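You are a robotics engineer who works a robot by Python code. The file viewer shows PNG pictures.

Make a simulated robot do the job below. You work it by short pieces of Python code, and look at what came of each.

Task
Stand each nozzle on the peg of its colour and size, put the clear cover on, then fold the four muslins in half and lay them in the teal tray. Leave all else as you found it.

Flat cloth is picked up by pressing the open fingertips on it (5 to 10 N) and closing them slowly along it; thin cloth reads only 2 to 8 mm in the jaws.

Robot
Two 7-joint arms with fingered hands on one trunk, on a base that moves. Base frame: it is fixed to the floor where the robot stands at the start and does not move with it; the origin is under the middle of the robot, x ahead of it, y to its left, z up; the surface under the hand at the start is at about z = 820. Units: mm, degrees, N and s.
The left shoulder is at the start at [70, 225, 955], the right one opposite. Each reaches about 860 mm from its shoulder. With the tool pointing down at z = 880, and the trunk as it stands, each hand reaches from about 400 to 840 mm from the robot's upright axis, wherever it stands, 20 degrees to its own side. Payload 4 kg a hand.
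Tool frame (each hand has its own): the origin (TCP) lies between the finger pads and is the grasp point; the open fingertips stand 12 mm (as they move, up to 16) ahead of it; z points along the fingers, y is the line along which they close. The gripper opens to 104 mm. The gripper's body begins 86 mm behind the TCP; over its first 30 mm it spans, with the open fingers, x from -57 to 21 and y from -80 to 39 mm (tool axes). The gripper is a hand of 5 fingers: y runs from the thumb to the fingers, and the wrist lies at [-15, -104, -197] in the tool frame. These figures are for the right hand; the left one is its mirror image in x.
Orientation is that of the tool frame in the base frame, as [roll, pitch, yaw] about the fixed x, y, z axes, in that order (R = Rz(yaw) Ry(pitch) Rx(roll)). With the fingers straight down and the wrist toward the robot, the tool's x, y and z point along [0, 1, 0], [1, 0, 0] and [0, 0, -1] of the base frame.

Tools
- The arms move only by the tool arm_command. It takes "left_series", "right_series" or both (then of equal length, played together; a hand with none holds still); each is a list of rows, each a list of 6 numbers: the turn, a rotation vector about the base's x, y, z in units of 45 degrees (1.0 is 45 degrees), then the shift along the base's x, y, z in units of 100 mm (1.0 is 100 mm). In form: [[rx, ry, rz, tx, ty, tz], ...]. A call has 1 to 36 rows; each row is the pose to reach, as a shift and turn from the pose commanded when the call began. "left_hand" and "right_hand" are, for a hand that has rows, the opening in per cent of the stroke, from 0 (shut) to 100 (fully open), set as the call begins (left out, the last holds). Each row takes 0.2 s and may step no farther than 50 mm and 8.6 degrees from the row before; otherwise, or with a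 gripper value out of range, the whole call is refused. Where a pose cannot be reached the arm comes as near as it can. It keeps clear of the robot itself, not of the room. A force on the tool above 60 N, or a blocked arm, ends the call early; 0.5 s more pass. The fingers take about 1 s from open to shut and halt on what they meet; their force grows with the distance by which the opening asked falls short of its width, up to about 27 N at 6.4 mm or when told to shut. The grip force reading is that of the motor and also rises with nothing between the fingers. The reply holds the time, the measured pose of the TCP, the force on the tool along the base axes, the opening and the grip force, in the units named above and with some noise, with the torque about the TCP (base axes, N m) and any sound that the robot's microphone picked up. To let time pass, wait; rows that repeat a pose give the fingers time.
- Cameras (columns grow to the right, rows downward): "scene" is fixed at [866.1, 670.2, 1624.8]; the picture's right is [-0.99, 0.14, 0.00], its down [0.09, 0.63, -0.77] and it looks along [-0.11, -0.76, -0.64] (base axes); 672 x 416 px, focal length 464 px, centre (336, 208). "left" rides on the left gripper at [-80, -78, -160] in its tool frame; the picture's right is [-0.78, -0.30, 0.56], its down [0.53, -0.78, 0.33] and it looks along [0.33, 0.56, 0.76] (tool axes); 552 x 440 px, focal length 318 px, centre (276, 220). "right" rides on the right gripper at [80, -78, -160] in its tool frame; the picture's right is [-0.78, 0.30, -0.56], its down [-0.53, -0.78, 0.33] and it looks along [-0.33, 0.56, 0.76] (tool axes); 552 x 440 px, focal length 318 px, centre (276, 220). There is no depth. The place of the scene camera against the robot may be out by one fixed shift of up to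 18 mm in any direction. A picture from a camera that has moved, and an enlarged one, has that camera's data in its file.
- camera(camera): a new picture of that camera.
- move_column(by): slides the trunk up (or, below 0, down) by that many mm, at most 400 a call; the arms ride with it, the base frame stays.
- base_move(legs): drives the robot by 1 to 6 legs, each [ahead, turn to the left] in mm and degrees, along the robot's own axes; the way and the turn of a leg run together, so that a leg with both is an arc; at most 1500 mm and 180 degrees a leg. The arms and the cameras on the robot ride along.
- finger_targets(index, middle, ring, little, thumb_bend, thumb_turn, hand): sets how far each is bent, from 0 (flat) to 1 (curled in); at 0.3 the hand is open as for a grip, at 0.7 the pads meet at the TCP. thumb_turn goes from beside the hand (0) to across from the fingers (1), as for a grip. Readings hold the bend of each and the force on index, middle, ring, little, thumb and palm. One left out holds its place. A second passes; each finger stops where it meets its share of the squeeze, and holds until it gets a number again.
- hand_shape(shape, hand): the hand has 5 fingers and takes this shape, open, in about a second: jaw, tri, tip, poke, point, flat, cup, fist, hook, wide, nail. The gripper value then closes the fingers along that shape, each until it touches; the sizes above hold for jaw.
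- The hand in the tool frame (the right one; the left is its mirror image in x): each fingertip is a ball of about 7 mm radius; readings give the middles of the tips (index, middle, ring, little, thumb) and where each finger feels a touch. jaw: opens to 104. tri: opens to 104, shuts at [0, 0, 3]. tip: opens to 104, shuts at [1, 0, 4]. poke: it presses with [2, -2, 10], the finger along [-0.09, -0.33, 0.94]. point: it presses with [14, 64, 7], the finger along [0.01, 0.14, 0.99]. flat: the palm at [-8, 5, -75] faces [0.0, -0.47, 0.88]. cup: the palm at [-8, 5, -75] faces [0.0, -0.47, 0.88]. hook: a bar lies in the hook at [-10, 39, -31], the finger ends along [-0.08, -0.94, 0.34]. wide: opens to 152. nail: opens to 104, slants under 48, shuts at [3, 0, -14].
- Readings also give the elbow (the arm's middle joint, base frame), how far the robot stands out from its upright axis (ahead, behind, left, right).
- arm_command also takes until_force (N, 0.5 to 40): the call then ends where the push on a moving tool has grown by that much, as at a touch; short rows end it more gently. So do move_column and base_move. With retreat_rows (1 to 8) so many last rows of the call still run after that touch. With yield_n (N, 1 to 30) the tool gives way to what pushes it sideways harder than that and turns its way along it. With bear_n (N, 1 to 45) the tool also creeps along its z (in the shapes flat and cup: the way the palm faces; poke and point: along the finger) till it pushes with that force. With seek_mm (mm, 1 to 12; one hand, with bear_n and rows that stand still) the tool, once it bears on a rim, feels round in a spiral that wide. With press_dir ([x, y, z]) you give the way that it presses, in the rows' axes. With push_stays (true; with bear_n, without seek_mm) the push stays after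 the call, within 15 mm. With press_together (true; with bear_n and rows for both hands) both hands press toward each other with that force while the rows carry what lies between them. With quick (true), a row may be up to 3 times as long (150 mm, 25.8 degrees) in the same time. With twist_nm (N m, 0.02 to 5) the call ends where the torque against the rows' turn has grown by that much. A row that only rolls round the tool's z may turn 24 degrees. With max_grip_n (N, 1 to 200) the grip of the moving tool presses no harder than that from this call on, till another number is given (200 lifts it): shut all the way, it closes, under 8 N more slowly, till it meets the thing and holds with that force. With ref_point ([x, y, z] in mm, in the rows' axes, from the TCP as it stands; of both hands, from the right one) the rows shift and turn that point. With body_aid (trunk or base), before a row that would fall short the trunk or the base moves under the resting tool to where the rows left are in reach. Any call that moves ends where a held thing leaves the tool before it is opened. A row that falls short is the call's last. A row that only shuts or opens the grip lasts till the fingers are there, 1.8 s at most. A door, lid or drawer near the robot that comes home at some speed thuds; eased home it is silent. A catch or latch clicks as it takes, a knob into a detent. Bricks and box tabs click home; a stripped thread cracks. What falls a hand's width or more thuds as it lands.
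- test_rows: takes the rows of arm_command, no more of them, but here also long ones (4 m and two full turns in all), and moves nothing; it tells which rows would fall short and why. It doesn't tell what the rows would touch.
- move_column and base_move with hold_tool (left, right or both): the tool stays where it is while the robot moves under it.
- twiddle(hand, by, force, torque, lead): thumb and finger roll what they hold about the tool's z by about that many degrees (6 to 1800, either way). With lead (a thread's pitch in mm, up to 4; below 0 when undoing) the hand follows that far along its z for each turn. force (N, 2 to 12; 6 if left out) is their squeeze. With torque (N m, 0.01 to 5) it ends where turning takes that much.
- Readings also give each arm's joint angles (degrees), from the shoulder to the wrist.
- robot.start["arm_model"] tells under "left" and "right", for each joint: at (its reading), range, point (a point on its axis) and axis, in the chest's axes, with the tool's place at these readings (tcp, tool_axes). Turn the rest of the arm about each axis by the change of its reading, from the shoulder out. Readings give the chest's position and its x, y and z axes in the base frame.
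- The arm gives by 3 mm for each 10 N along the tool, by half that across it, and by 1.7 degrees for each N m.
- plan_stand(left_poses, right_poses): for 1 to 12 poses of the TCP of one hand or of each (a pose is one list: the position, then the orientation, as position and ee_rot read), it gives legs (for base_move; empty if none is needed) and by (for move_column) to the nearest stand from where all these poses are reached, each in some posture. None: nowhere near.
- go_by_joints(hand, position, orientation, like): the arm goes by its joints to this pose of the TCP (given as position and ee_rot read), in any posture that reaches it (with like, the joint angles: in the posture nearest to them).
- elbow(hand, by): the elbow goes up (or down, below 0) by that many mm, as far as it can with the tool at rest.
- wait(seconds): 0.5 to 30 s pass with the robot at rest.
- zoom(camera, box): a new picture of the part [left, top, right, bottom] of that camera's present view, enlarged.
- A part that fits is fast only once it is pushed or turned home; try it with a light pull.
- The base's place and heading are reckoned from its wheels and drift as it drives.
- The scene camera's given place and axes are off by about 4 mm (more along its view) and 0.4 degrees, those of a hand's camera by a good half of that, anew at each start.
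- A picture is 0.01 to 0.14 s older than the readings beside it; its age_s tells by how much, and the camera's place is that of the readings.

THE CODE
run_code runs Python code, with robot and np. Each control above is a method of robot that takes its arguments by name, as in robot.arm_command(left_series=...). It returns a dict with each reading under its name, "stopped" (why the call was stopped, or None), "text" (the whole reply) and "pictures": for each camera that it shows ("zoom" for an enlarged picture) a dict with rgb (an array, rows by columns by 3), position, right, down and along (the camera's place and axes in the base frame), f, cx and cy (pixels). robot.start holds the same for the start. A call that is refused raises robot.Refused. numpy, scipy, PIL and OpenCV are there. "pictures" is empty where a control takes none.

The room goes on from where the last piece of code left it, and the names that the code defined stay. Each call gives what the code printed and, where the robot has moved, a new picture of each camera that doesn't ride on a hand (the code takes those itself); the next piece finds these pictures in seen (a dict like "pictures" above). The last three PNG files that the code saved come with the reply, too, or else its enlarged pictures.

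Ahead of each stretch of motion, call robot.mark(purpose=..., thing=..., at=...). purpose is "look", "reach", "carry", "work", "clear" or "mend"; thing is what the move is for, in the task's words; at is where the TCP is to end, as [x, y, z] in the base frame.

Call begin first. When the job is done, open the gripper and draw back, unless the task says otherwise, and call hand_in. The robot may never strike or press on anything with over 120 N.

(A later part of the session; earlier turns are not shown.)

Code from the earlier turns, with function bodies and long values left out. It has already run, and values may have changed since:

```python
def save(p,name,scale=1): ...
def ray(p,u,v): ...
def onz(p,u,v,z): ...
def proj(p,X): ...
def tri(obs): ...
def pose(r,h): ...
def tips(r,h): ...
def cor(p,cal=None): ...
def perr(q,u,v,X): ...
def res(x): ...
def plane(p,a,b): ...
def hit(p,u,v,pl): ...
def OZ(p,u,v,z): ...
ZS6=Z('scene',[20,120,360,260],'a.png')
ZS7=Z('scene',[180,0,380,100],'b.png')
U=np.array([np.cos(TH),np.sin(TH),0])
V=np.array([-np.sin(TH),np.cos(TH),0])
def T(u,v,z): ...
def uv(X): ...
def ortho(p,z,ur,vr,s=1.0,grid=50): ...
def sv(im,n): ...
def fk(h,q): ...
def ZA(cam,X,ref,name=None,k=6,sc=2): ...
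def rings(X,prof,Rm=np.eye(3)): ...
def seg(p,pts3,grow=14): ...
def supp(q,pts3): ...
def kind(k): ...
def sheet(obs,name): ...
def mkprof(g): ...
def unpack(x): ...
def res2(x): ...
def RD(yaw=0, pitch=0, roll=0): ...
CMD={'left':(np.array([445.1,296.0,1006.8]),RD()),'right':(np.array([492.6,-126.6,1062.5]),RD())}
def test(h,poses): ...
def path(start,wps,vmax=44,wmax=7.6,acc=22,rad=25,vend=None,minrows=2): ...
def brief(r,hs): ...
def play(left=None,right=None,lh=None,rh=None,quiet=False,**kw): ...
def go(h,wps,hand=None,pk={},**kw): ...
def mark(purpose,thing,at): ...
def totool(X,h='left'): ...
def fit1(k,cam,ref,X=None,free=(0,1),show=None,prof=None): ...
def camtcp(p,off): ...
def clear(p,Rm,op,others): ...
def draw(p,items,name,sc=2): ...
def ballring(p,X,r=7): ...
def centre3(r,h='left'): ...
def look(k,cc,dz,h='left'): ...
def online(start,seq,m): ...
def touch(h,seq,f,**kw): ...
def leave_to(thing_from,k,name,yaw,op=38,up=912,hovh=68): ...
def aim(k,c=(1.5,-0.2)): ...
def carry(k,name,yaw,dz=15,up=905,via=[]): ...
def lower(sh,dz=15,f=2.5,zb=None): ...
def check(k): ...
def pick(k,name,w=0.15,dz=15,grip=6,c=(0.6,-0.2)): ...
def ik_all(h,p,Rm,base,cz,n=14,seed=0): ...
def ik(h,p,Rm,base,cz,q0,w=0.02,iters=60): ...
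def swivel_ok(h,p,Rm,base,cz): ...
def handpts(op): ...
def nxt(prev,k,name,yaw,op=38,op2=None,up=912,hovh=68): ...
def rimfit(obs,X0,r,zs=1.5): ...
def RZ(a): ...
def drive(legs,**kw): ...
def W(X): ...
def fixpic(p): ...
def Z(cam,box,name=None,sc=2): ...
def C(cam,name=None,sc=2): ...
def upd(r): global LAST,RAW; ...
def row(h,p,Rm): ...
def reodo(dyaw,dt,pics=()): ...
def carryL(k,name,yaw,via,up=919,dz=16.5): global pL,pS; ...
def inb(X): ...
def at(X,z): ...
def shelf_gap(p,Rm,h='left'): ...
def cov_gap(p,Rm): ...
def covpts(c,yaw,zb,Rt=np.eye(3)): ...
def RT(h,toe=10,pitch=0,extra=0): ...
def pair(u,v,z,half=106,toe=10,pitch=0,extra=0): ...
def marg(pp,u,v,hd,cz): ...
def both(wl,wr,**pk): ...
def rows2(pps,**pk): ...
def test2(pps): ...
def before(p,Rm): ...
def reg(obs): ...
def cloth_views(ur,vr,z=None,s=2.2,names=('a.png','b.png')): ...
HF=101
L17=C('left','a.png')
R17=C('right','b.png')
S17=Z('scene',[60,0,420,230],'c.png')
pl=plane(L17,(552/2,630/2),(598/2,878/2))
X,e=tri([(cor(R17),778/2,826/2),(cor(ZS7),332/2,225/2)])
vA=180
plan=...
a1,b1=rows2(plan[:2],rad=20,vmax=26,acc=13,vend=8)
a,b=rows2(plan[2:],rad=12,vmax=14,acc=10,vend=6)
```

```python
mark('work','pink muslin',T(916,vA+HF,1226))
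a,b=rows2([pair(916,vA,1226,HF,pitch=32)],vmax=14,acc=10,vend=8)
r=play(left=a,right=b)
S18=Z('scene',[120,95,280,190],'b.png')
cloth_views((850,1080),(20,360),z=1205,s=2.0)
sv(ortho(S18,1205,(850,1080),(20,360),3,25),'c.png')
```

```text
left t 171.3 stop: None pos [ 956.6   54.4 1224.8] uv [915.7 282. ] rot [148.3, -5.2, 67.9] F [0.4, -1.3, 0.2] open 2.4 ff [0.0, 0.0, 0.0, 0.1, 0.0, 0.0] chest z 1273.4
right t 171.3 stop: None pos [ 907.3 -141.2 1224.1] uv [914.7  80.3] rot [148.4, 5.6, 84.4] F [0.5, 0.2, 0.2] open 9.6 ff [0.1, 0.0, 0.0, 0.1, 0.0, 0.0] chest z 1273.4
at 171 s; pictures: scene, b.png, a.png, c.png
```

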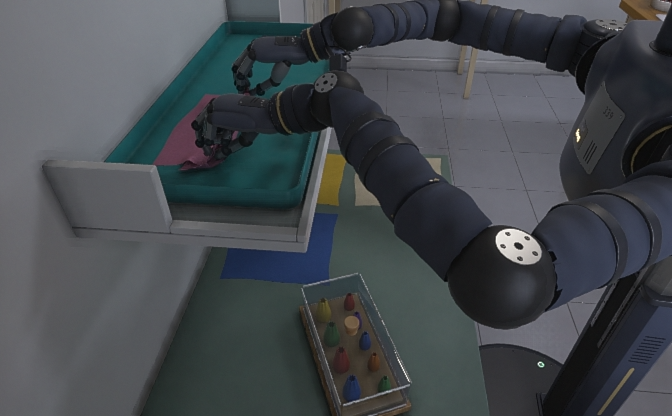

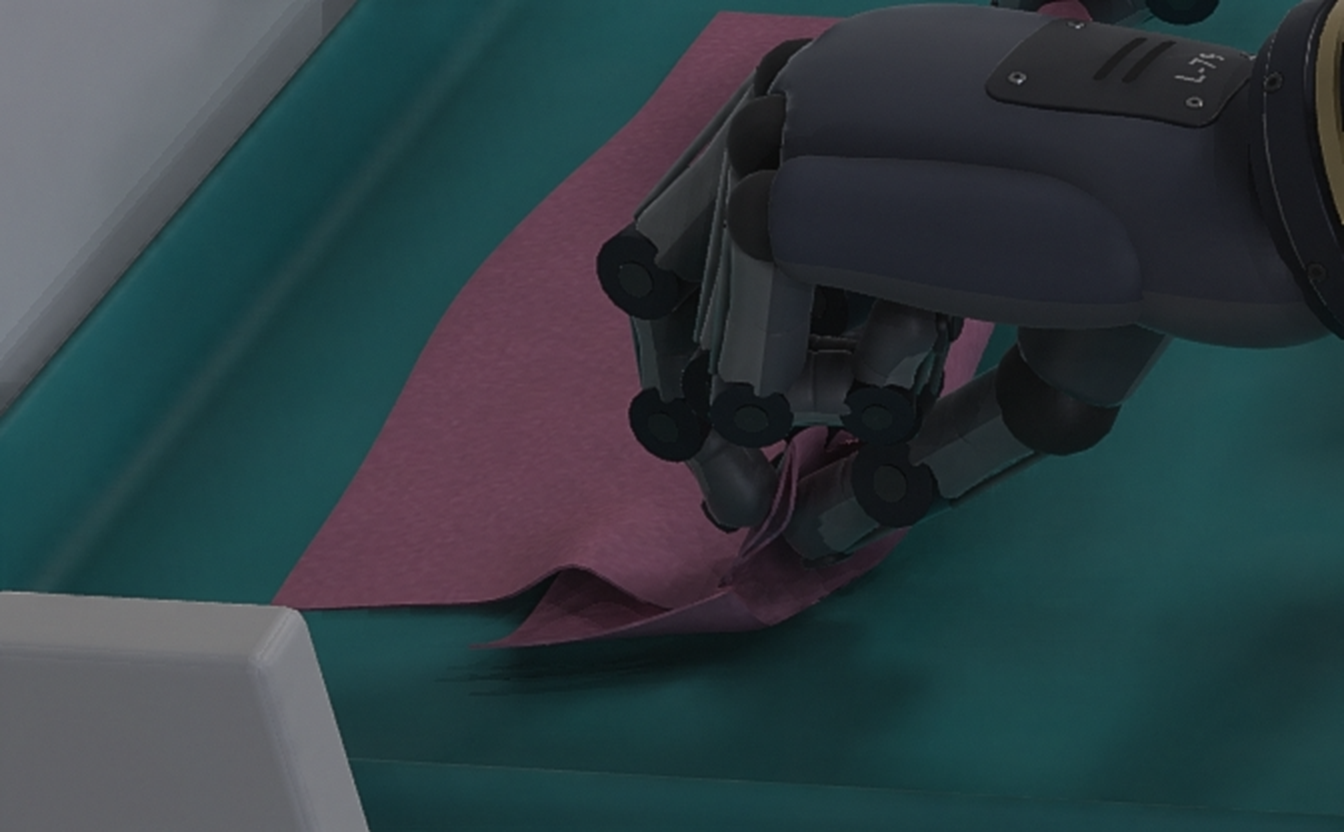

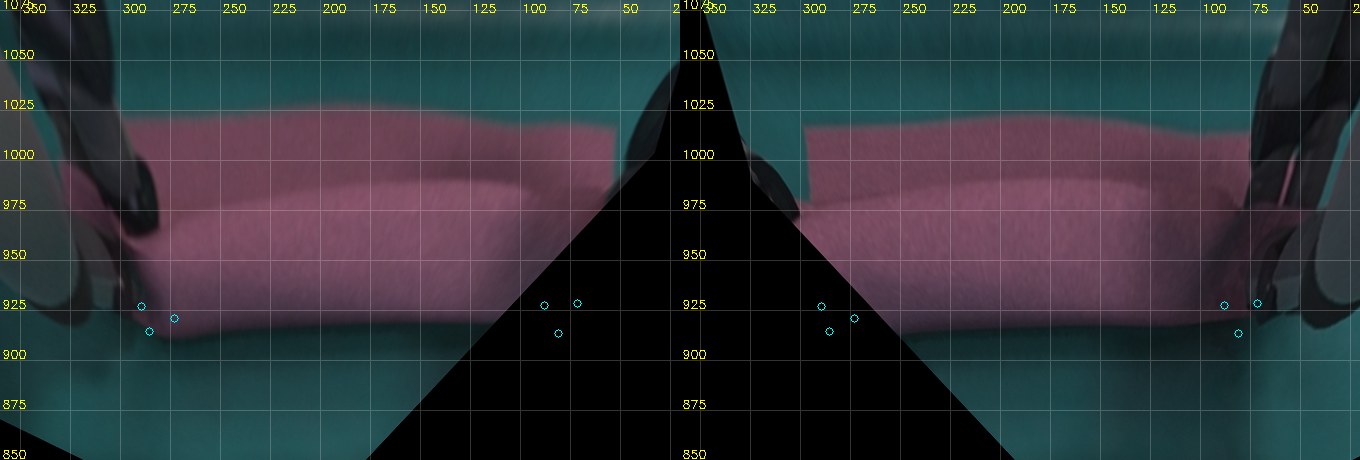

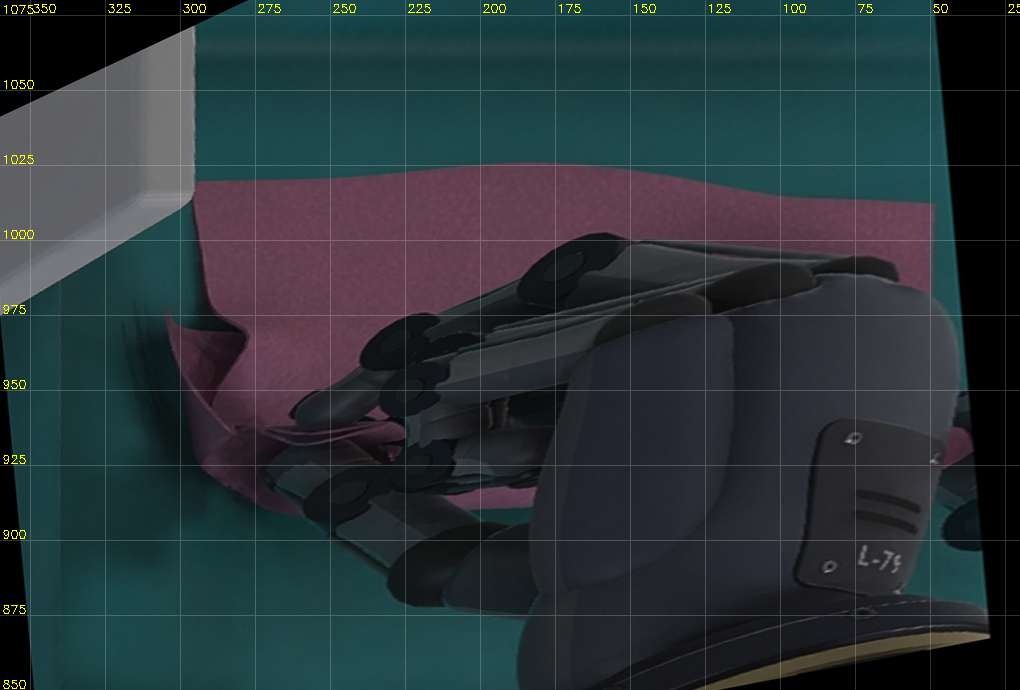

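```python
plan=[pair(890,vA,1290,HF,pitch=18),pair(830,vA,1330,HF,pitch=0),pair(806,vA,1322,HF,pitch=-6)]
plan2=[pair(806,vA,1308,HF,pitch=-6),pair(832,vA,1292,HF,pitch=-8),pair(862,vA,1264,HF,pitch=-8),pair(885,vA,1245,HF,pitch=-8)]
test2(plan+plan2)
mark('mend','pink muslin',T(806,vA+HF,1322))
a,b=rows2(plan,rad=25,vmax=22,acc=12,vend=7)
r=play(left=a,right=b)
S19=Z('scene',[190,20,400,220],'a.png');C('left','b.png');C('right','c.png');
```

```text
every row is in reach
left t 173.8 stop: None pos [ 850.6   80.9 1319.7] uv [806.5 282.3] rot [-174.0, 1.2, 66.3] F [0.0, -1.1, -0.3] open 2.4 ff [0.0, 0.0, 0.1, 0.0, 0.1, 0.0] chest z 1271.2
right t 173.8 stop: None pos [ 801.3 -115.6 1321.2] uv [805.7  79.7] rot [-174.2, -0.7, 86.2] F [-0.6, 1.5, 0.0] open 9.3 ff [0.1, 0.0, 0.0, 0.0, 0.0, 0.0] chest z 1271.2
at 174 s; pictures: scene, a.png, b.png, c.png
```

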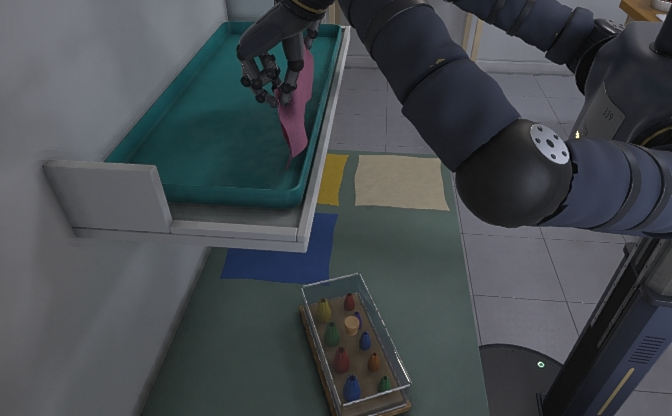

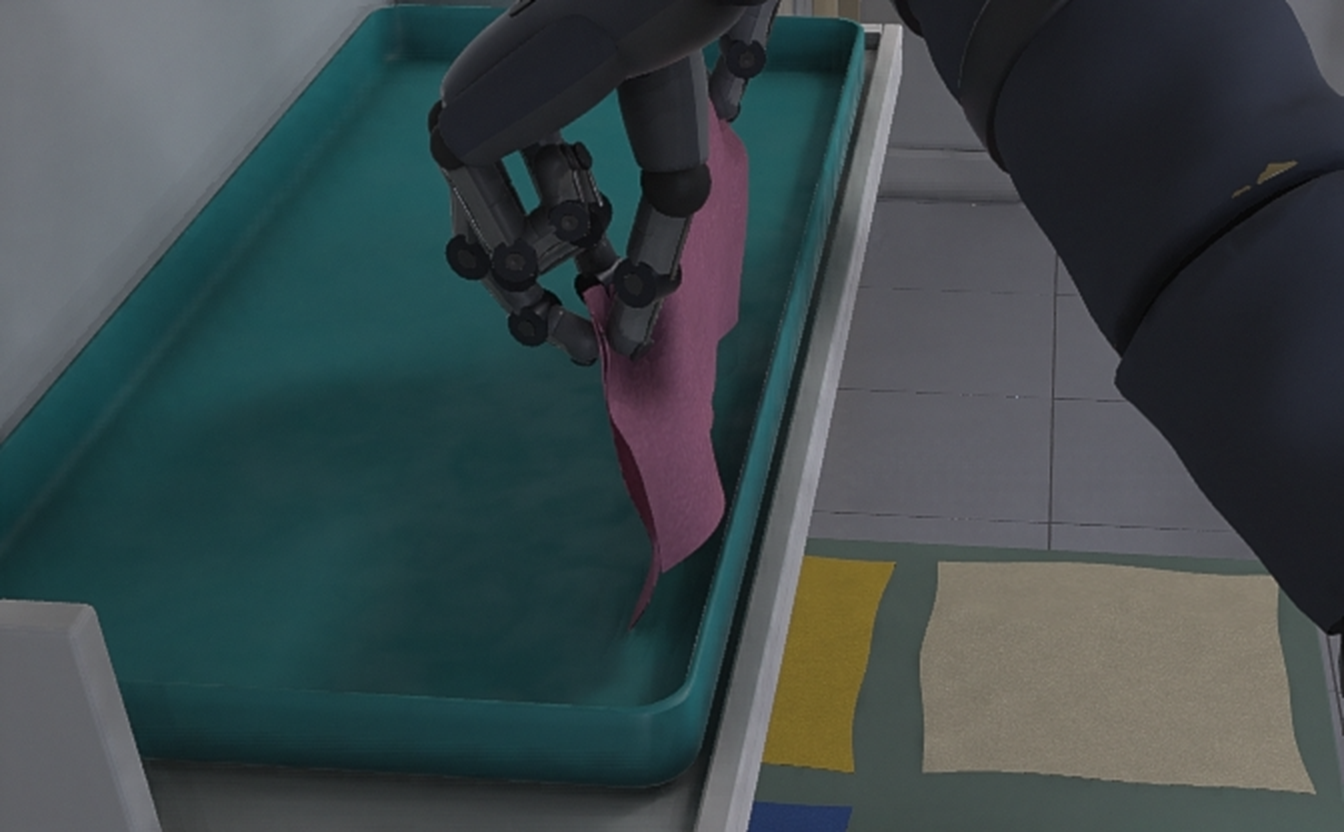

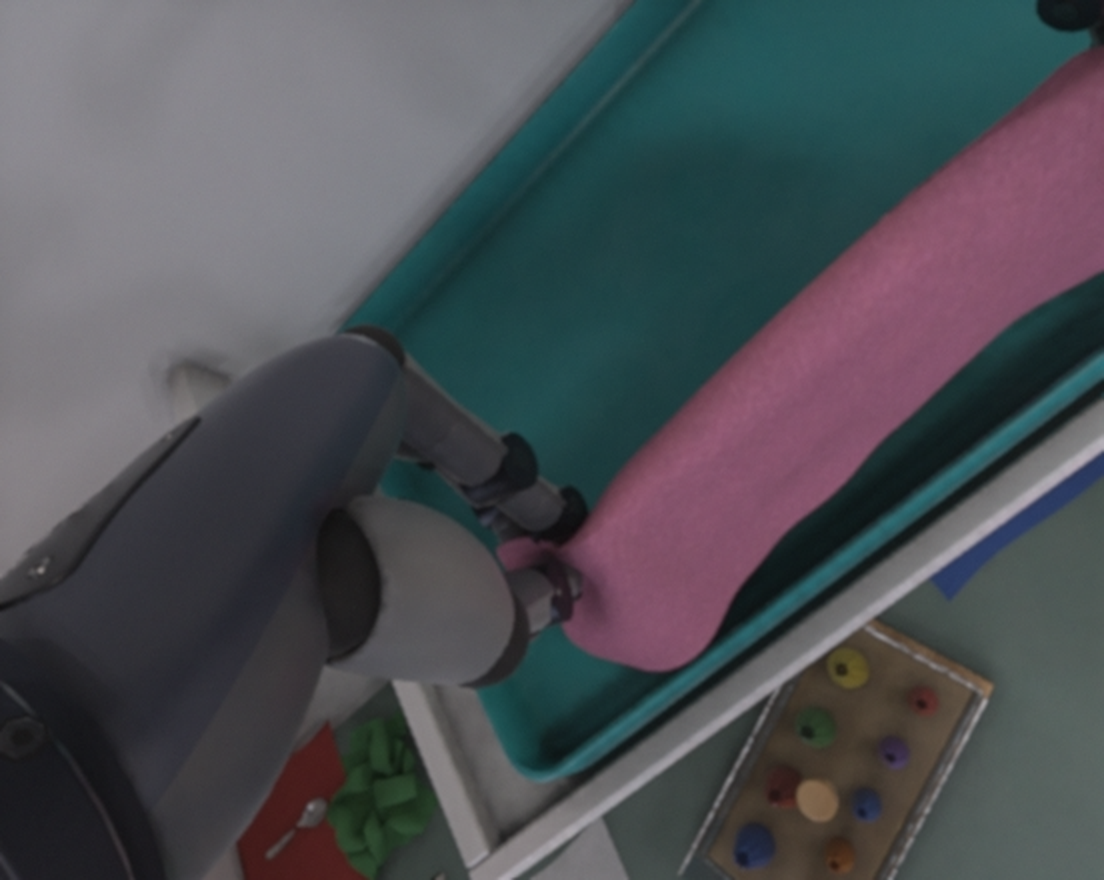

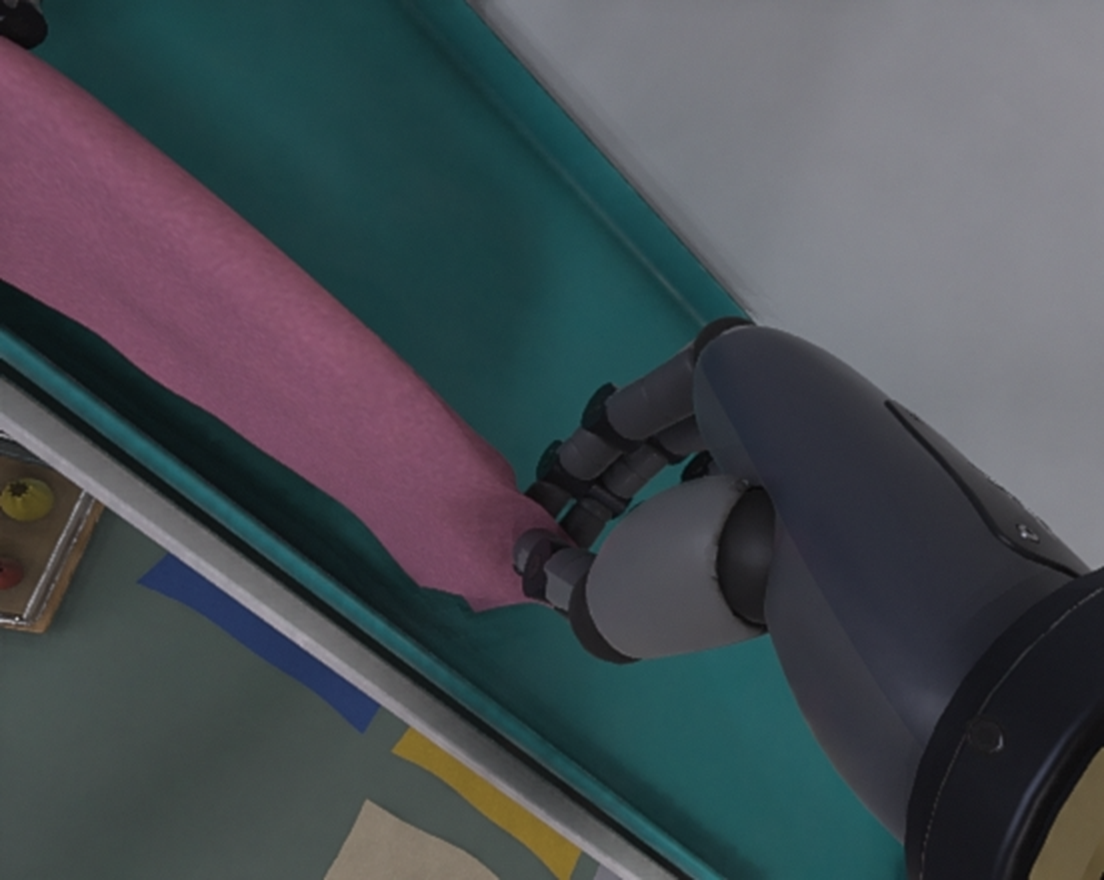

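```python
mark('work','pink muslin',T(882,vA+HF,1254))
plan2=[pair(828,vA,1310,HF,pitch=-8),pair(858,vA,1285,HF,pitch=-8),pair(882,vA,1254,HF,pitch=-8)]
a,b=rows2(plan2,rad=12,vmax=14,acc=10,vend=6)
r=play(left=a,right=b)
S19=Z('scene',[200,90,340,200],'b.png');cloth_views((740,960),(20,360),z=1204,s=2.0);C('left','c.png');
```

```text
left t 176.6 stop: None pos [ 922.3   62.5 1252.2] uv [880.5 281.6] rot [-172.2, 1.1, 66.3] F [-0.9, -0.6, -0.2] open 2.4 ff [0.0, 0.0, 0.1, 0.0, 0.0, 0.1] chest z 1268.7
right t 176.6 stop: None pos [ 874.5 -133.  1255. ] uv [880.9  80.4] rot [-172.2, -1.2, 86.1] F [0.3, 1.8, 0.1] open 9.3 ff [0.0, 0.0, 0.0, 0.1, 0.0, 0.0] chest z 1268.7
at 177 s; pictures: scene, b.png, a.png, c.png
```

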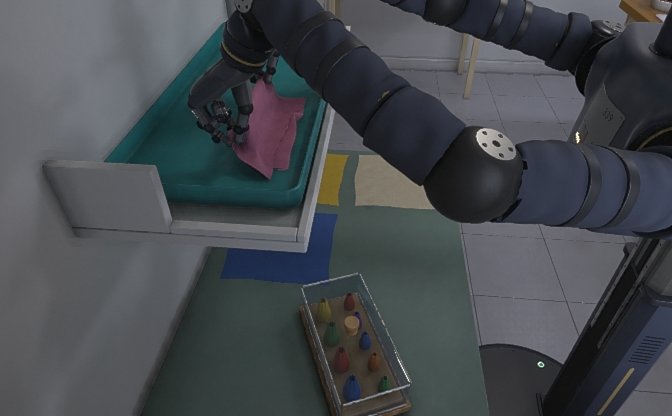

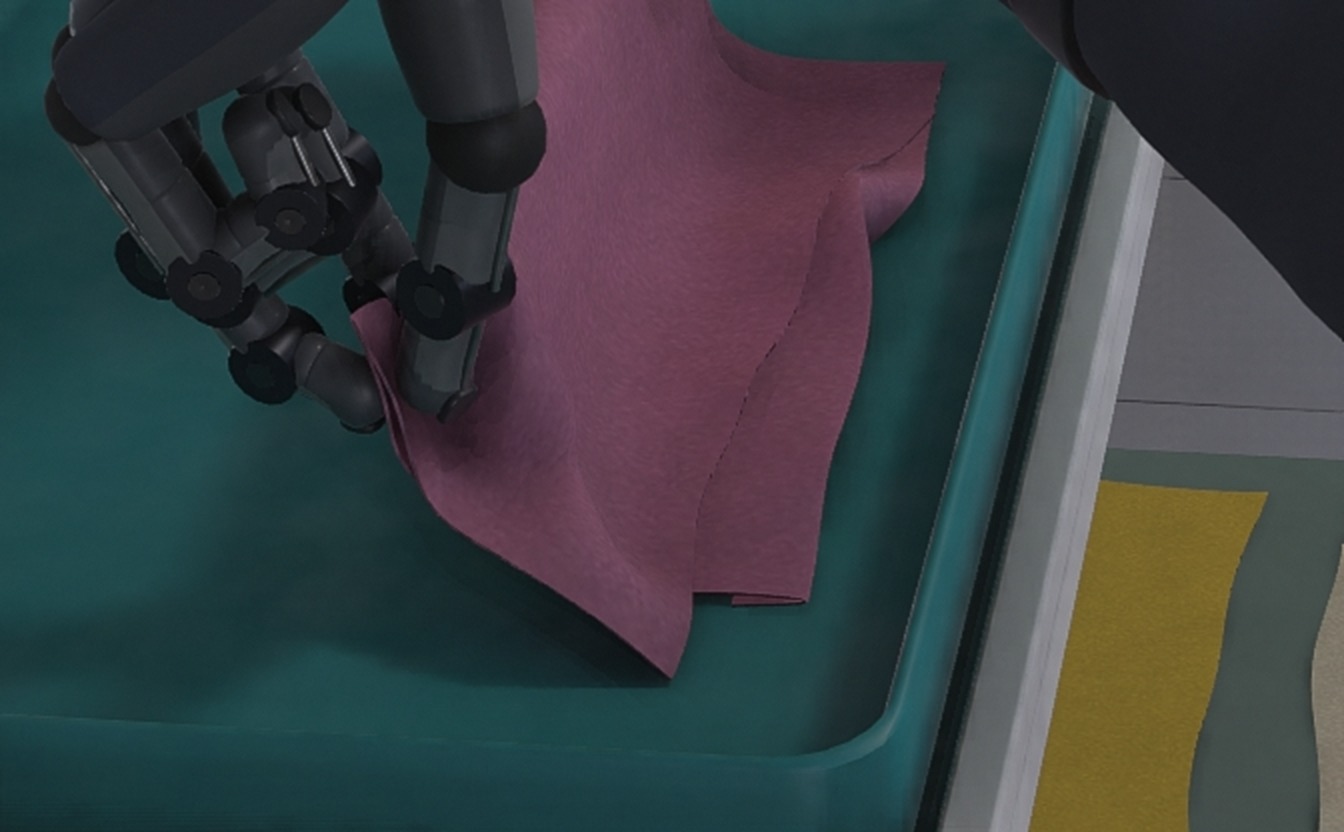

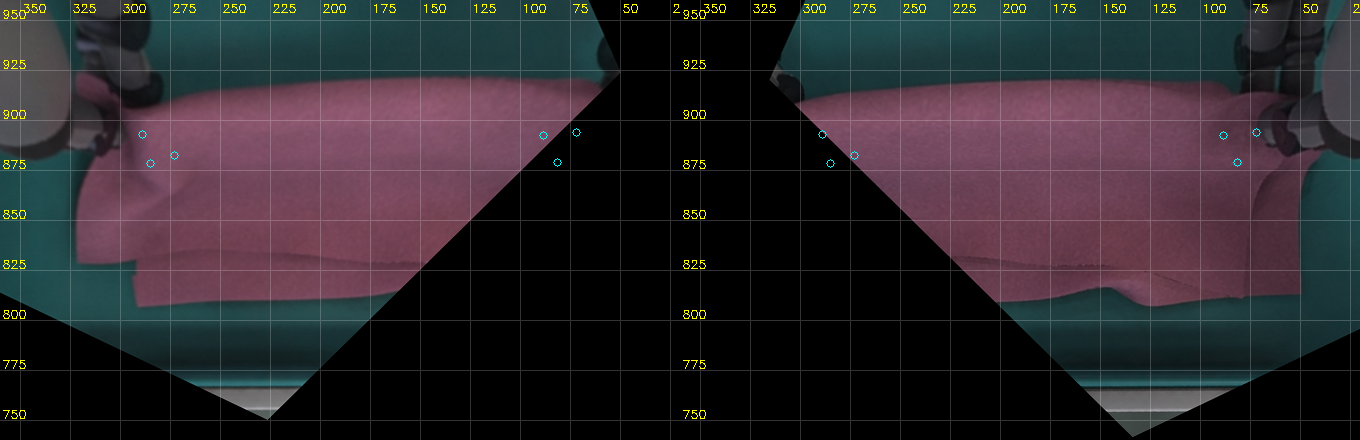

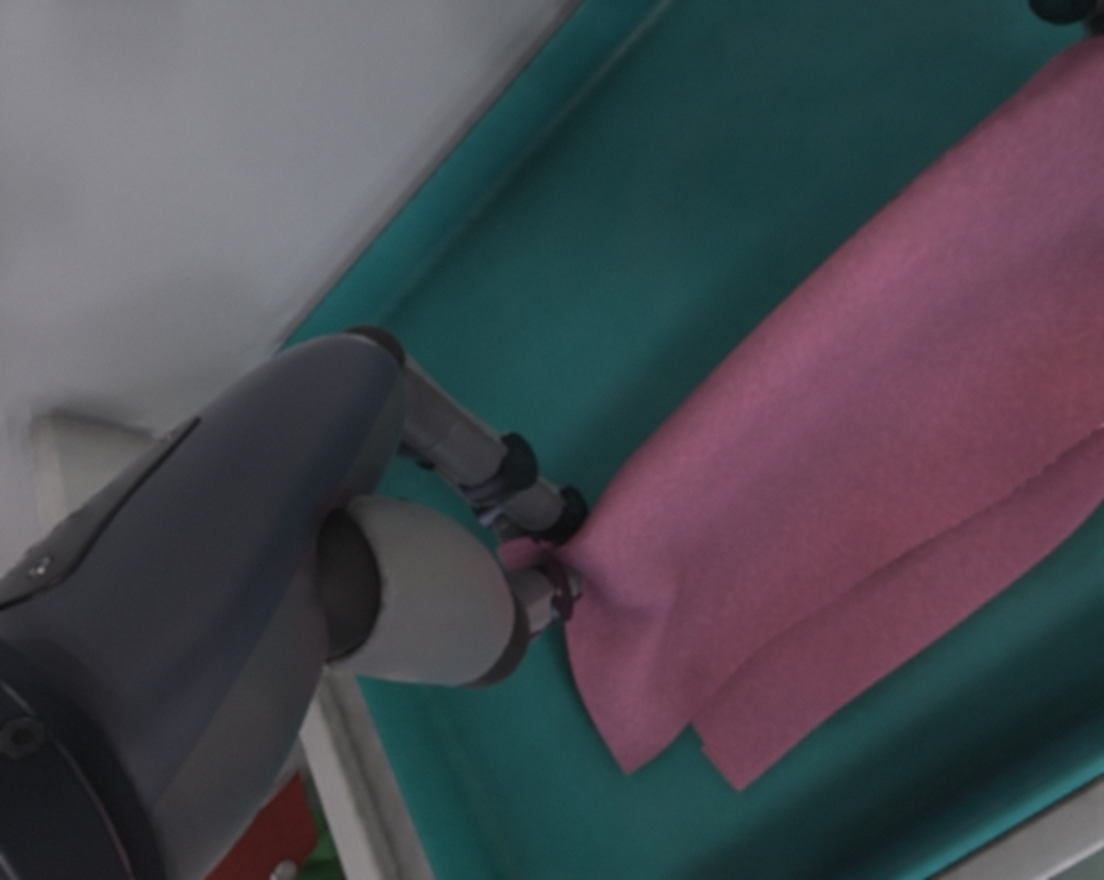

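```python
plan=[pair(850,vA,1320,HF,pitch=-4),pair(790,vA,1372,HF,pitch=0),pair(738,vA,1368,HF,pitch=0),pair(742,vA,1322,HF,pitch=0),pair(800,vA,1302,HF,pitch=-4),pair(845,vA,1285,HF,pitch=-8)]
test2(plan)
mark('mend','pink muslin',T(845,vA+HF,1285))
a,b=rows2(plan,rad=22,vmax=24,acc=12,vend=8)
print([min(round(shelf_gap(*x)),round(shelf_gap(*y,h='right'))) for x,y in zip(a,b)])
r=play(left=a,right=b)
S19=Z('scene',[220,70,380,210],'b.png');C('right','a.png');C('left','c.png');
```

```text
every row is in reach
[35, 54, 77, 97, 115, 131, 146, 150, 147, 134, 113, 97, 88, 78, 69, 62, 58]
left t 180.5 stop: None pos [ 887.5   71.5 1283.2] uv [844.5 282. ] rot [-172.1, 1.6, 66.0] F [-0.1, -0.3, 1.2] open 2.4 ff [0.0, 0.0, 0.0, 0.0, 0.1, 0.0] chest z 1268.9
right t 180.5 stop: None pos [ 839.4 -125.1 1285.4] uv [844.9  79.6] rot [-172.1, -0.8, 86.3] F [0.1, 1.6, 0.9] open 9.3 ff [0.0, 0.0, 0.0, 0.0, 0.1, 0.0] chest z 1268.9
at 181 s; pictures: scene, b.png, a.png, c.png
```

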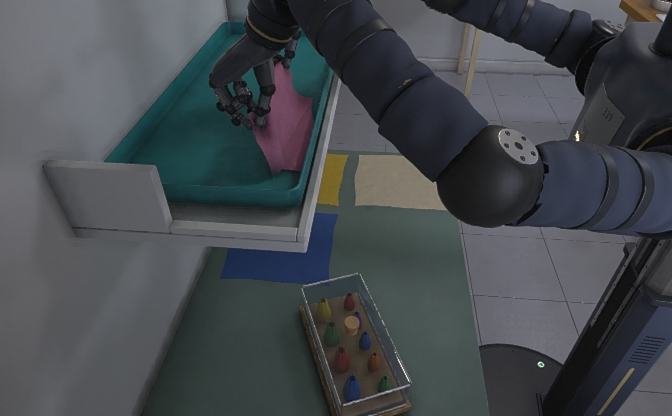

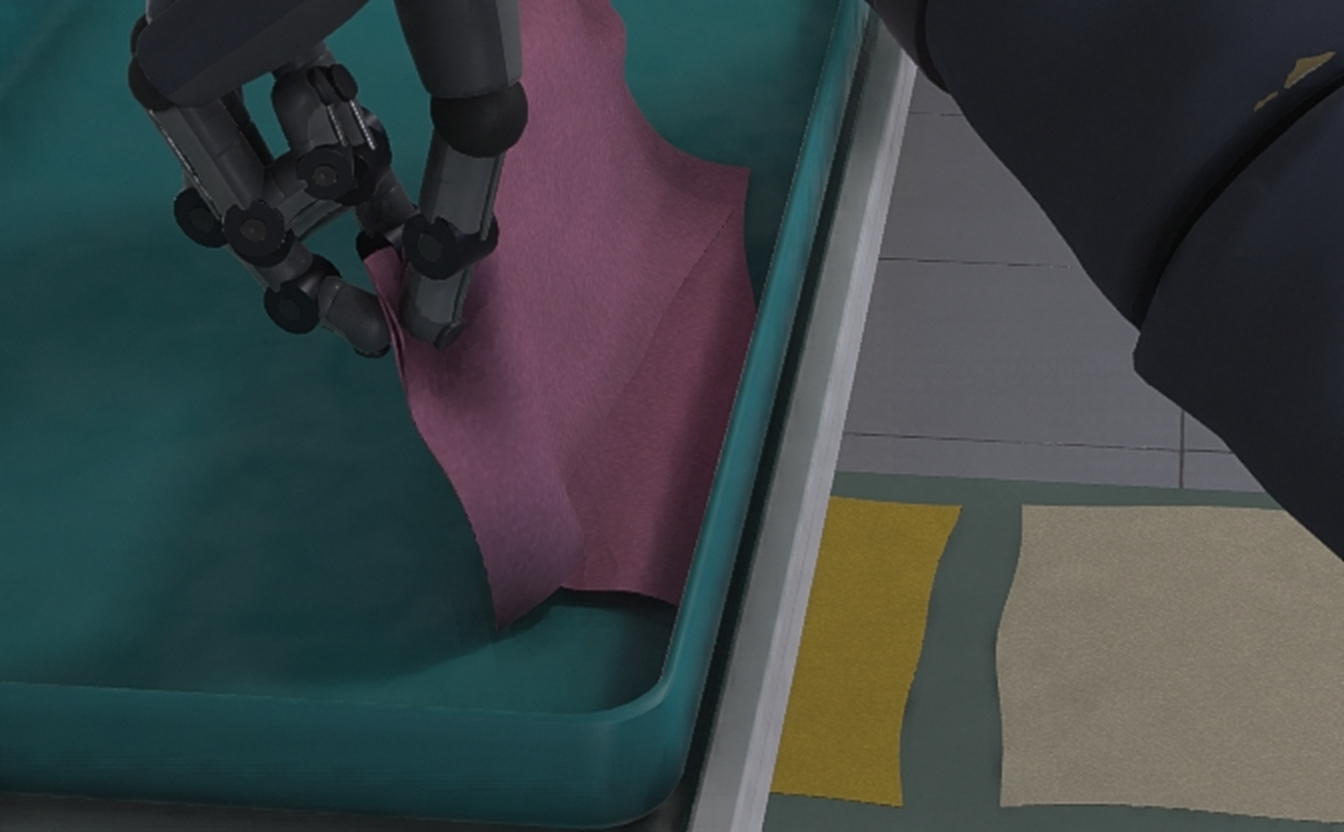

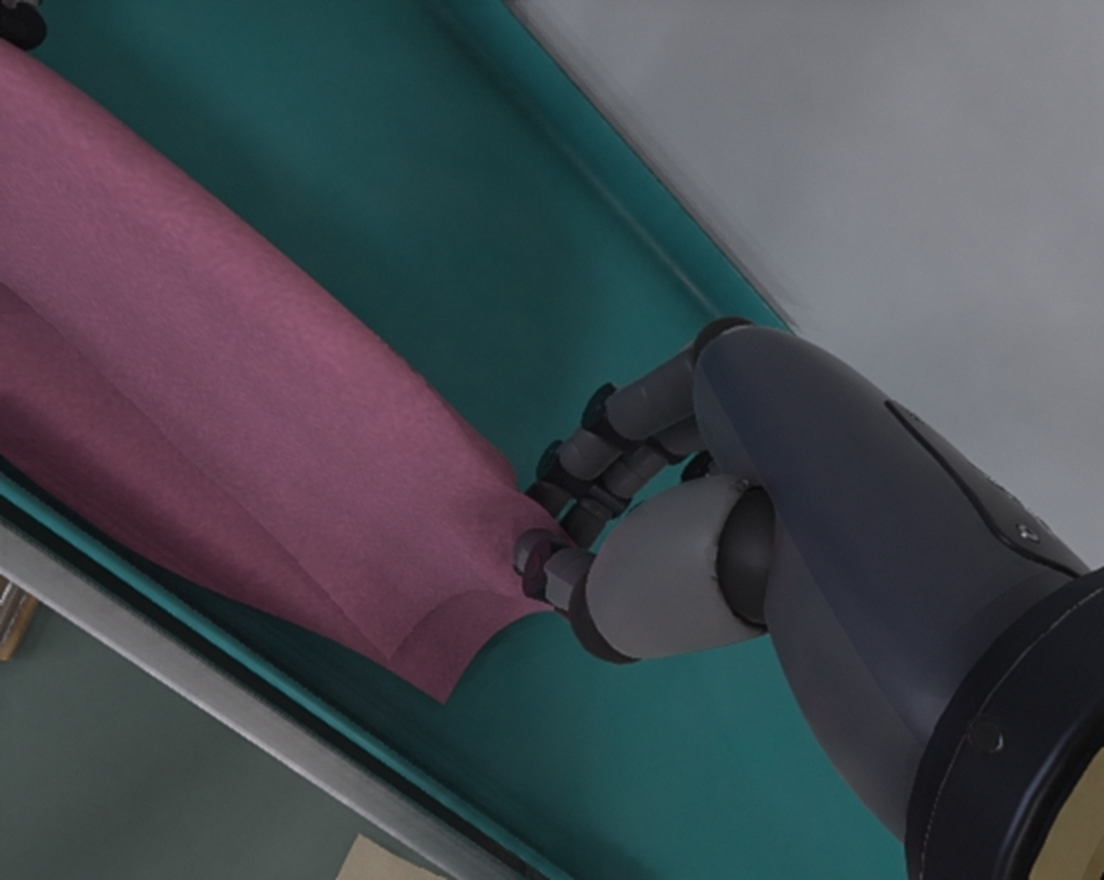

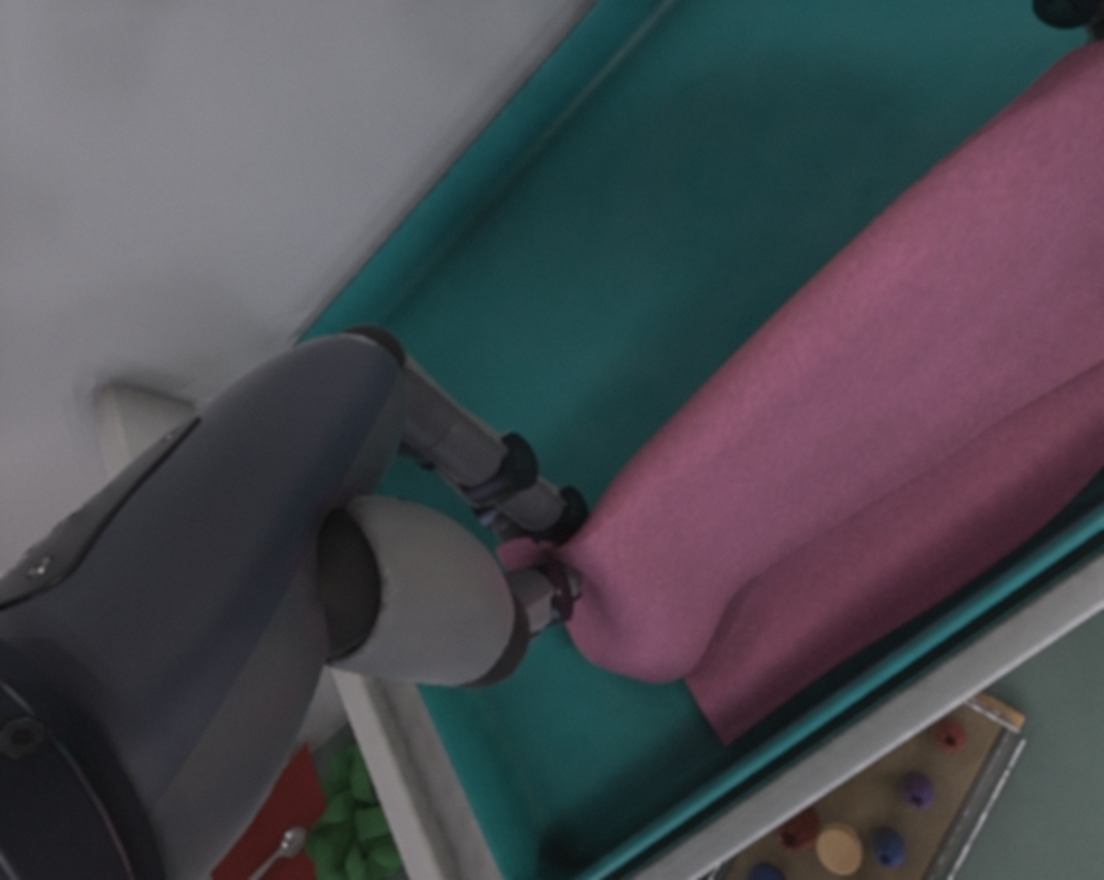

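```python
def pr2(ul,zl,ur,zr,v,pitch,hf=None):
    hf=hf or HF
    return {'left':(T(ul,v+hf,zl),RT('left',10,pitch)),'right':(T(ur,v-hf,zr),RT('right',10,pitch))}
mark('work','pink muslin',T(872,vA+HF,1228))
a,b=rows2([pr2(864,1262,866,1266,vA,-8),pr2(872,1228,882,1244,vA,-8)],rad=12,vmax=12,acc=10,vend=6)
r=play(left=a,right=b)
S19=Z('scene',[200,90,340,200],'b.png');cloth_views((740,960),(20,360),z=1204,s=2.0);C('left','c.png');
```

```text
!! off by left [-0.1 -0.7 -3.4]
left t 182.6 stop: None pos [ 913.8   63.2 1224.6] uv [872.1 280.3] rot [-172.1, 1.3, 66.2] F [0.0, -1.4, 0.3] open 2.4 ff [0.0, 0.0, 0.1, 0.1, 0.0, 0.1] chest z 1271.5
right t 182.6 stop: None pos [ 876.7 -134.4 1243.4] uv [883.4  79.5] rot [-172.1, -0.8, 86.3] F [-0.7, 2.1, 0.1] open 9.3 ff [0.0, 0.0, 0.0, 0.0, 0.1, 0.0] chest z 1271.5
at 183 s; pictures: scene, b.png, a.png, c.png
```

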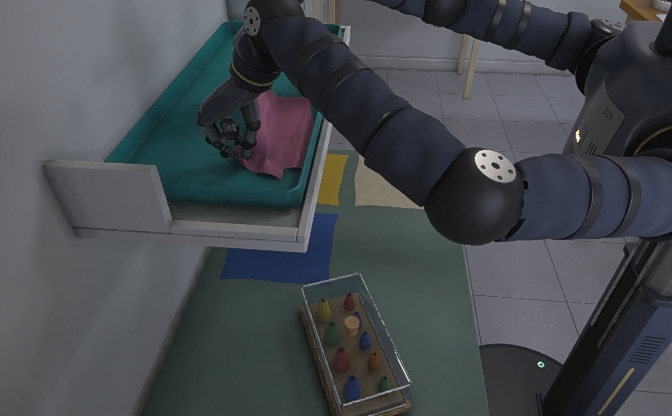

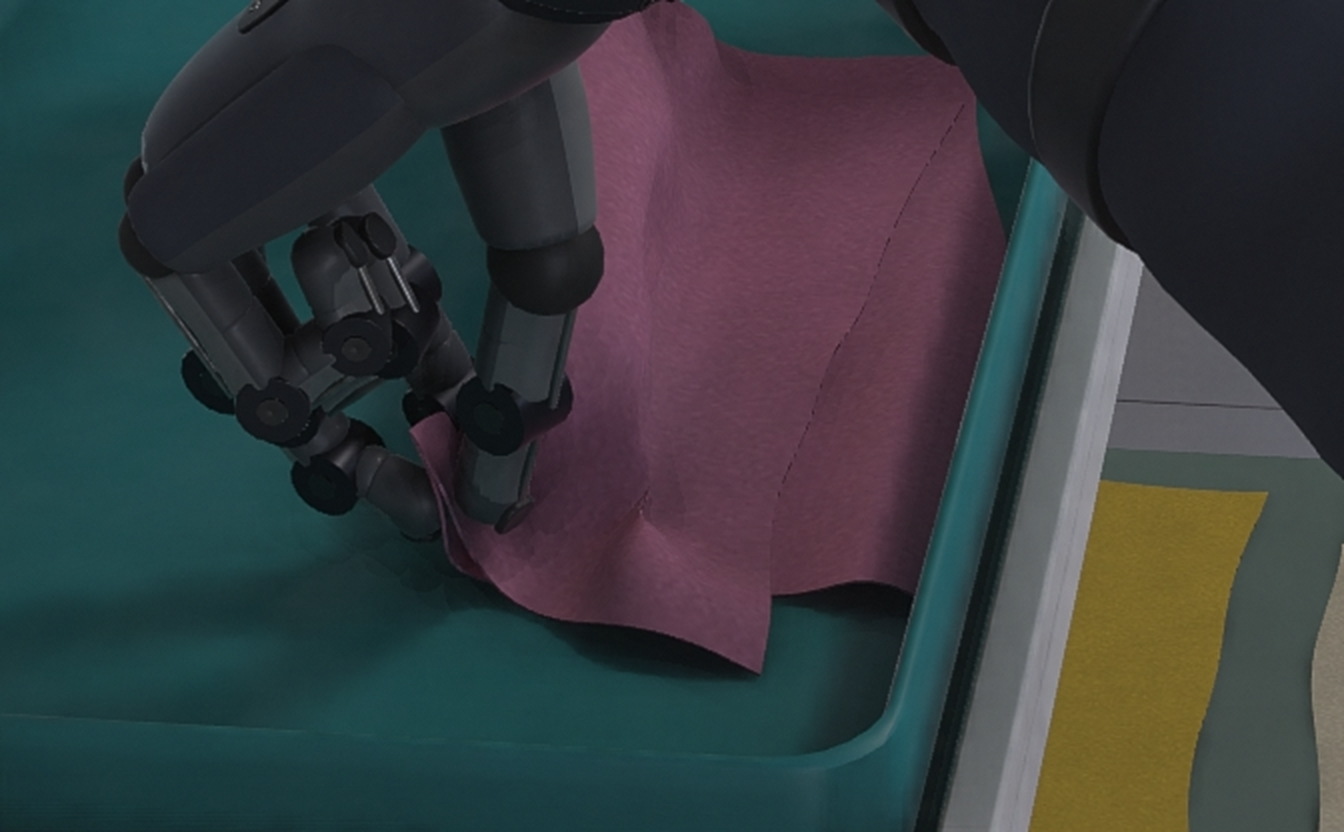

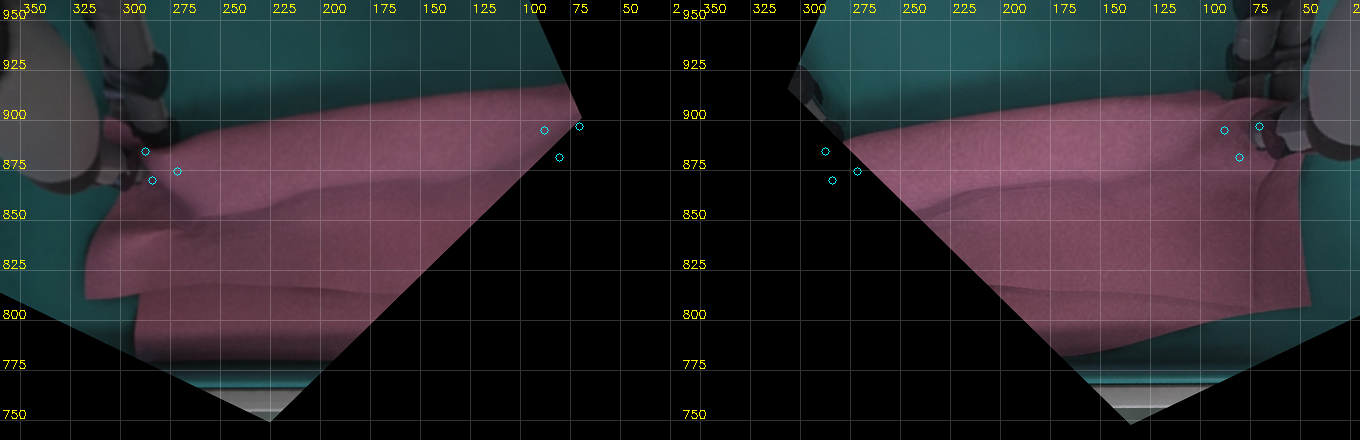

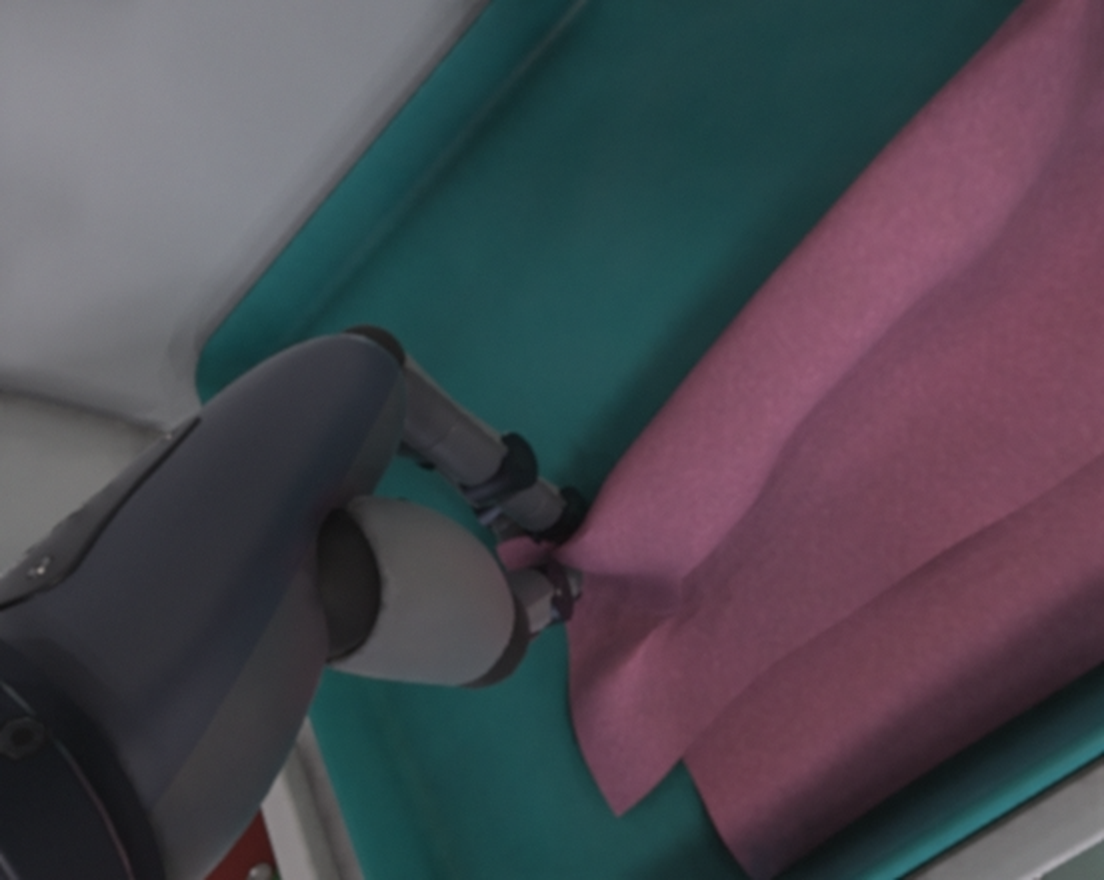

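```python
mark('mend','pink muslin',T(897,293,1235))
p,Rc=CMD['left']
tl=[(p+[0,0,2],Rc),(p+U*8+[0,0,6],Rc),(T(897,292,1240),RT('left',10,3))]
pr_,Rr=CMD['right']
trr=[(pr_,Rr),(pr_+U*2-[0,0,3],Rr),(T(895,79,1228),Rr)]
a,b=both(tl,trr,vmax=8,acc=4,wmax=3)
r=play(left=a,right=b,lh=100)
S19=Z('scene',[200,90,340,200],'b.png');cloth_views((740,960),(20,360),z=1204,s=2.0);C('left','c.png');
```

```text
left t 185.2 stop: None pos [ 940.2   69.1 1238.1] uv [896.3 292.3] rot [177.2, -0.5, 66.1] F [-0.6, 0.4, 0.4] open 98.5 ff [0.0, 0.0, 0.0, 0.0, 0.1, 0.1] chest z 1269.2
right t 185.2 stop: None pos [ 887.5 -136.8 1227. ] uv [894.4  79.8] rot [-172.1, -0.8, 86.3] F [0.5, -0.5, 0.3] open 9.3 ff [0.1, 0.0, 0.1, 0.1, 0.0, 0.0] chest z 1269.2
at 185 s; pictures: scene, b.png, a.png, c.png
```

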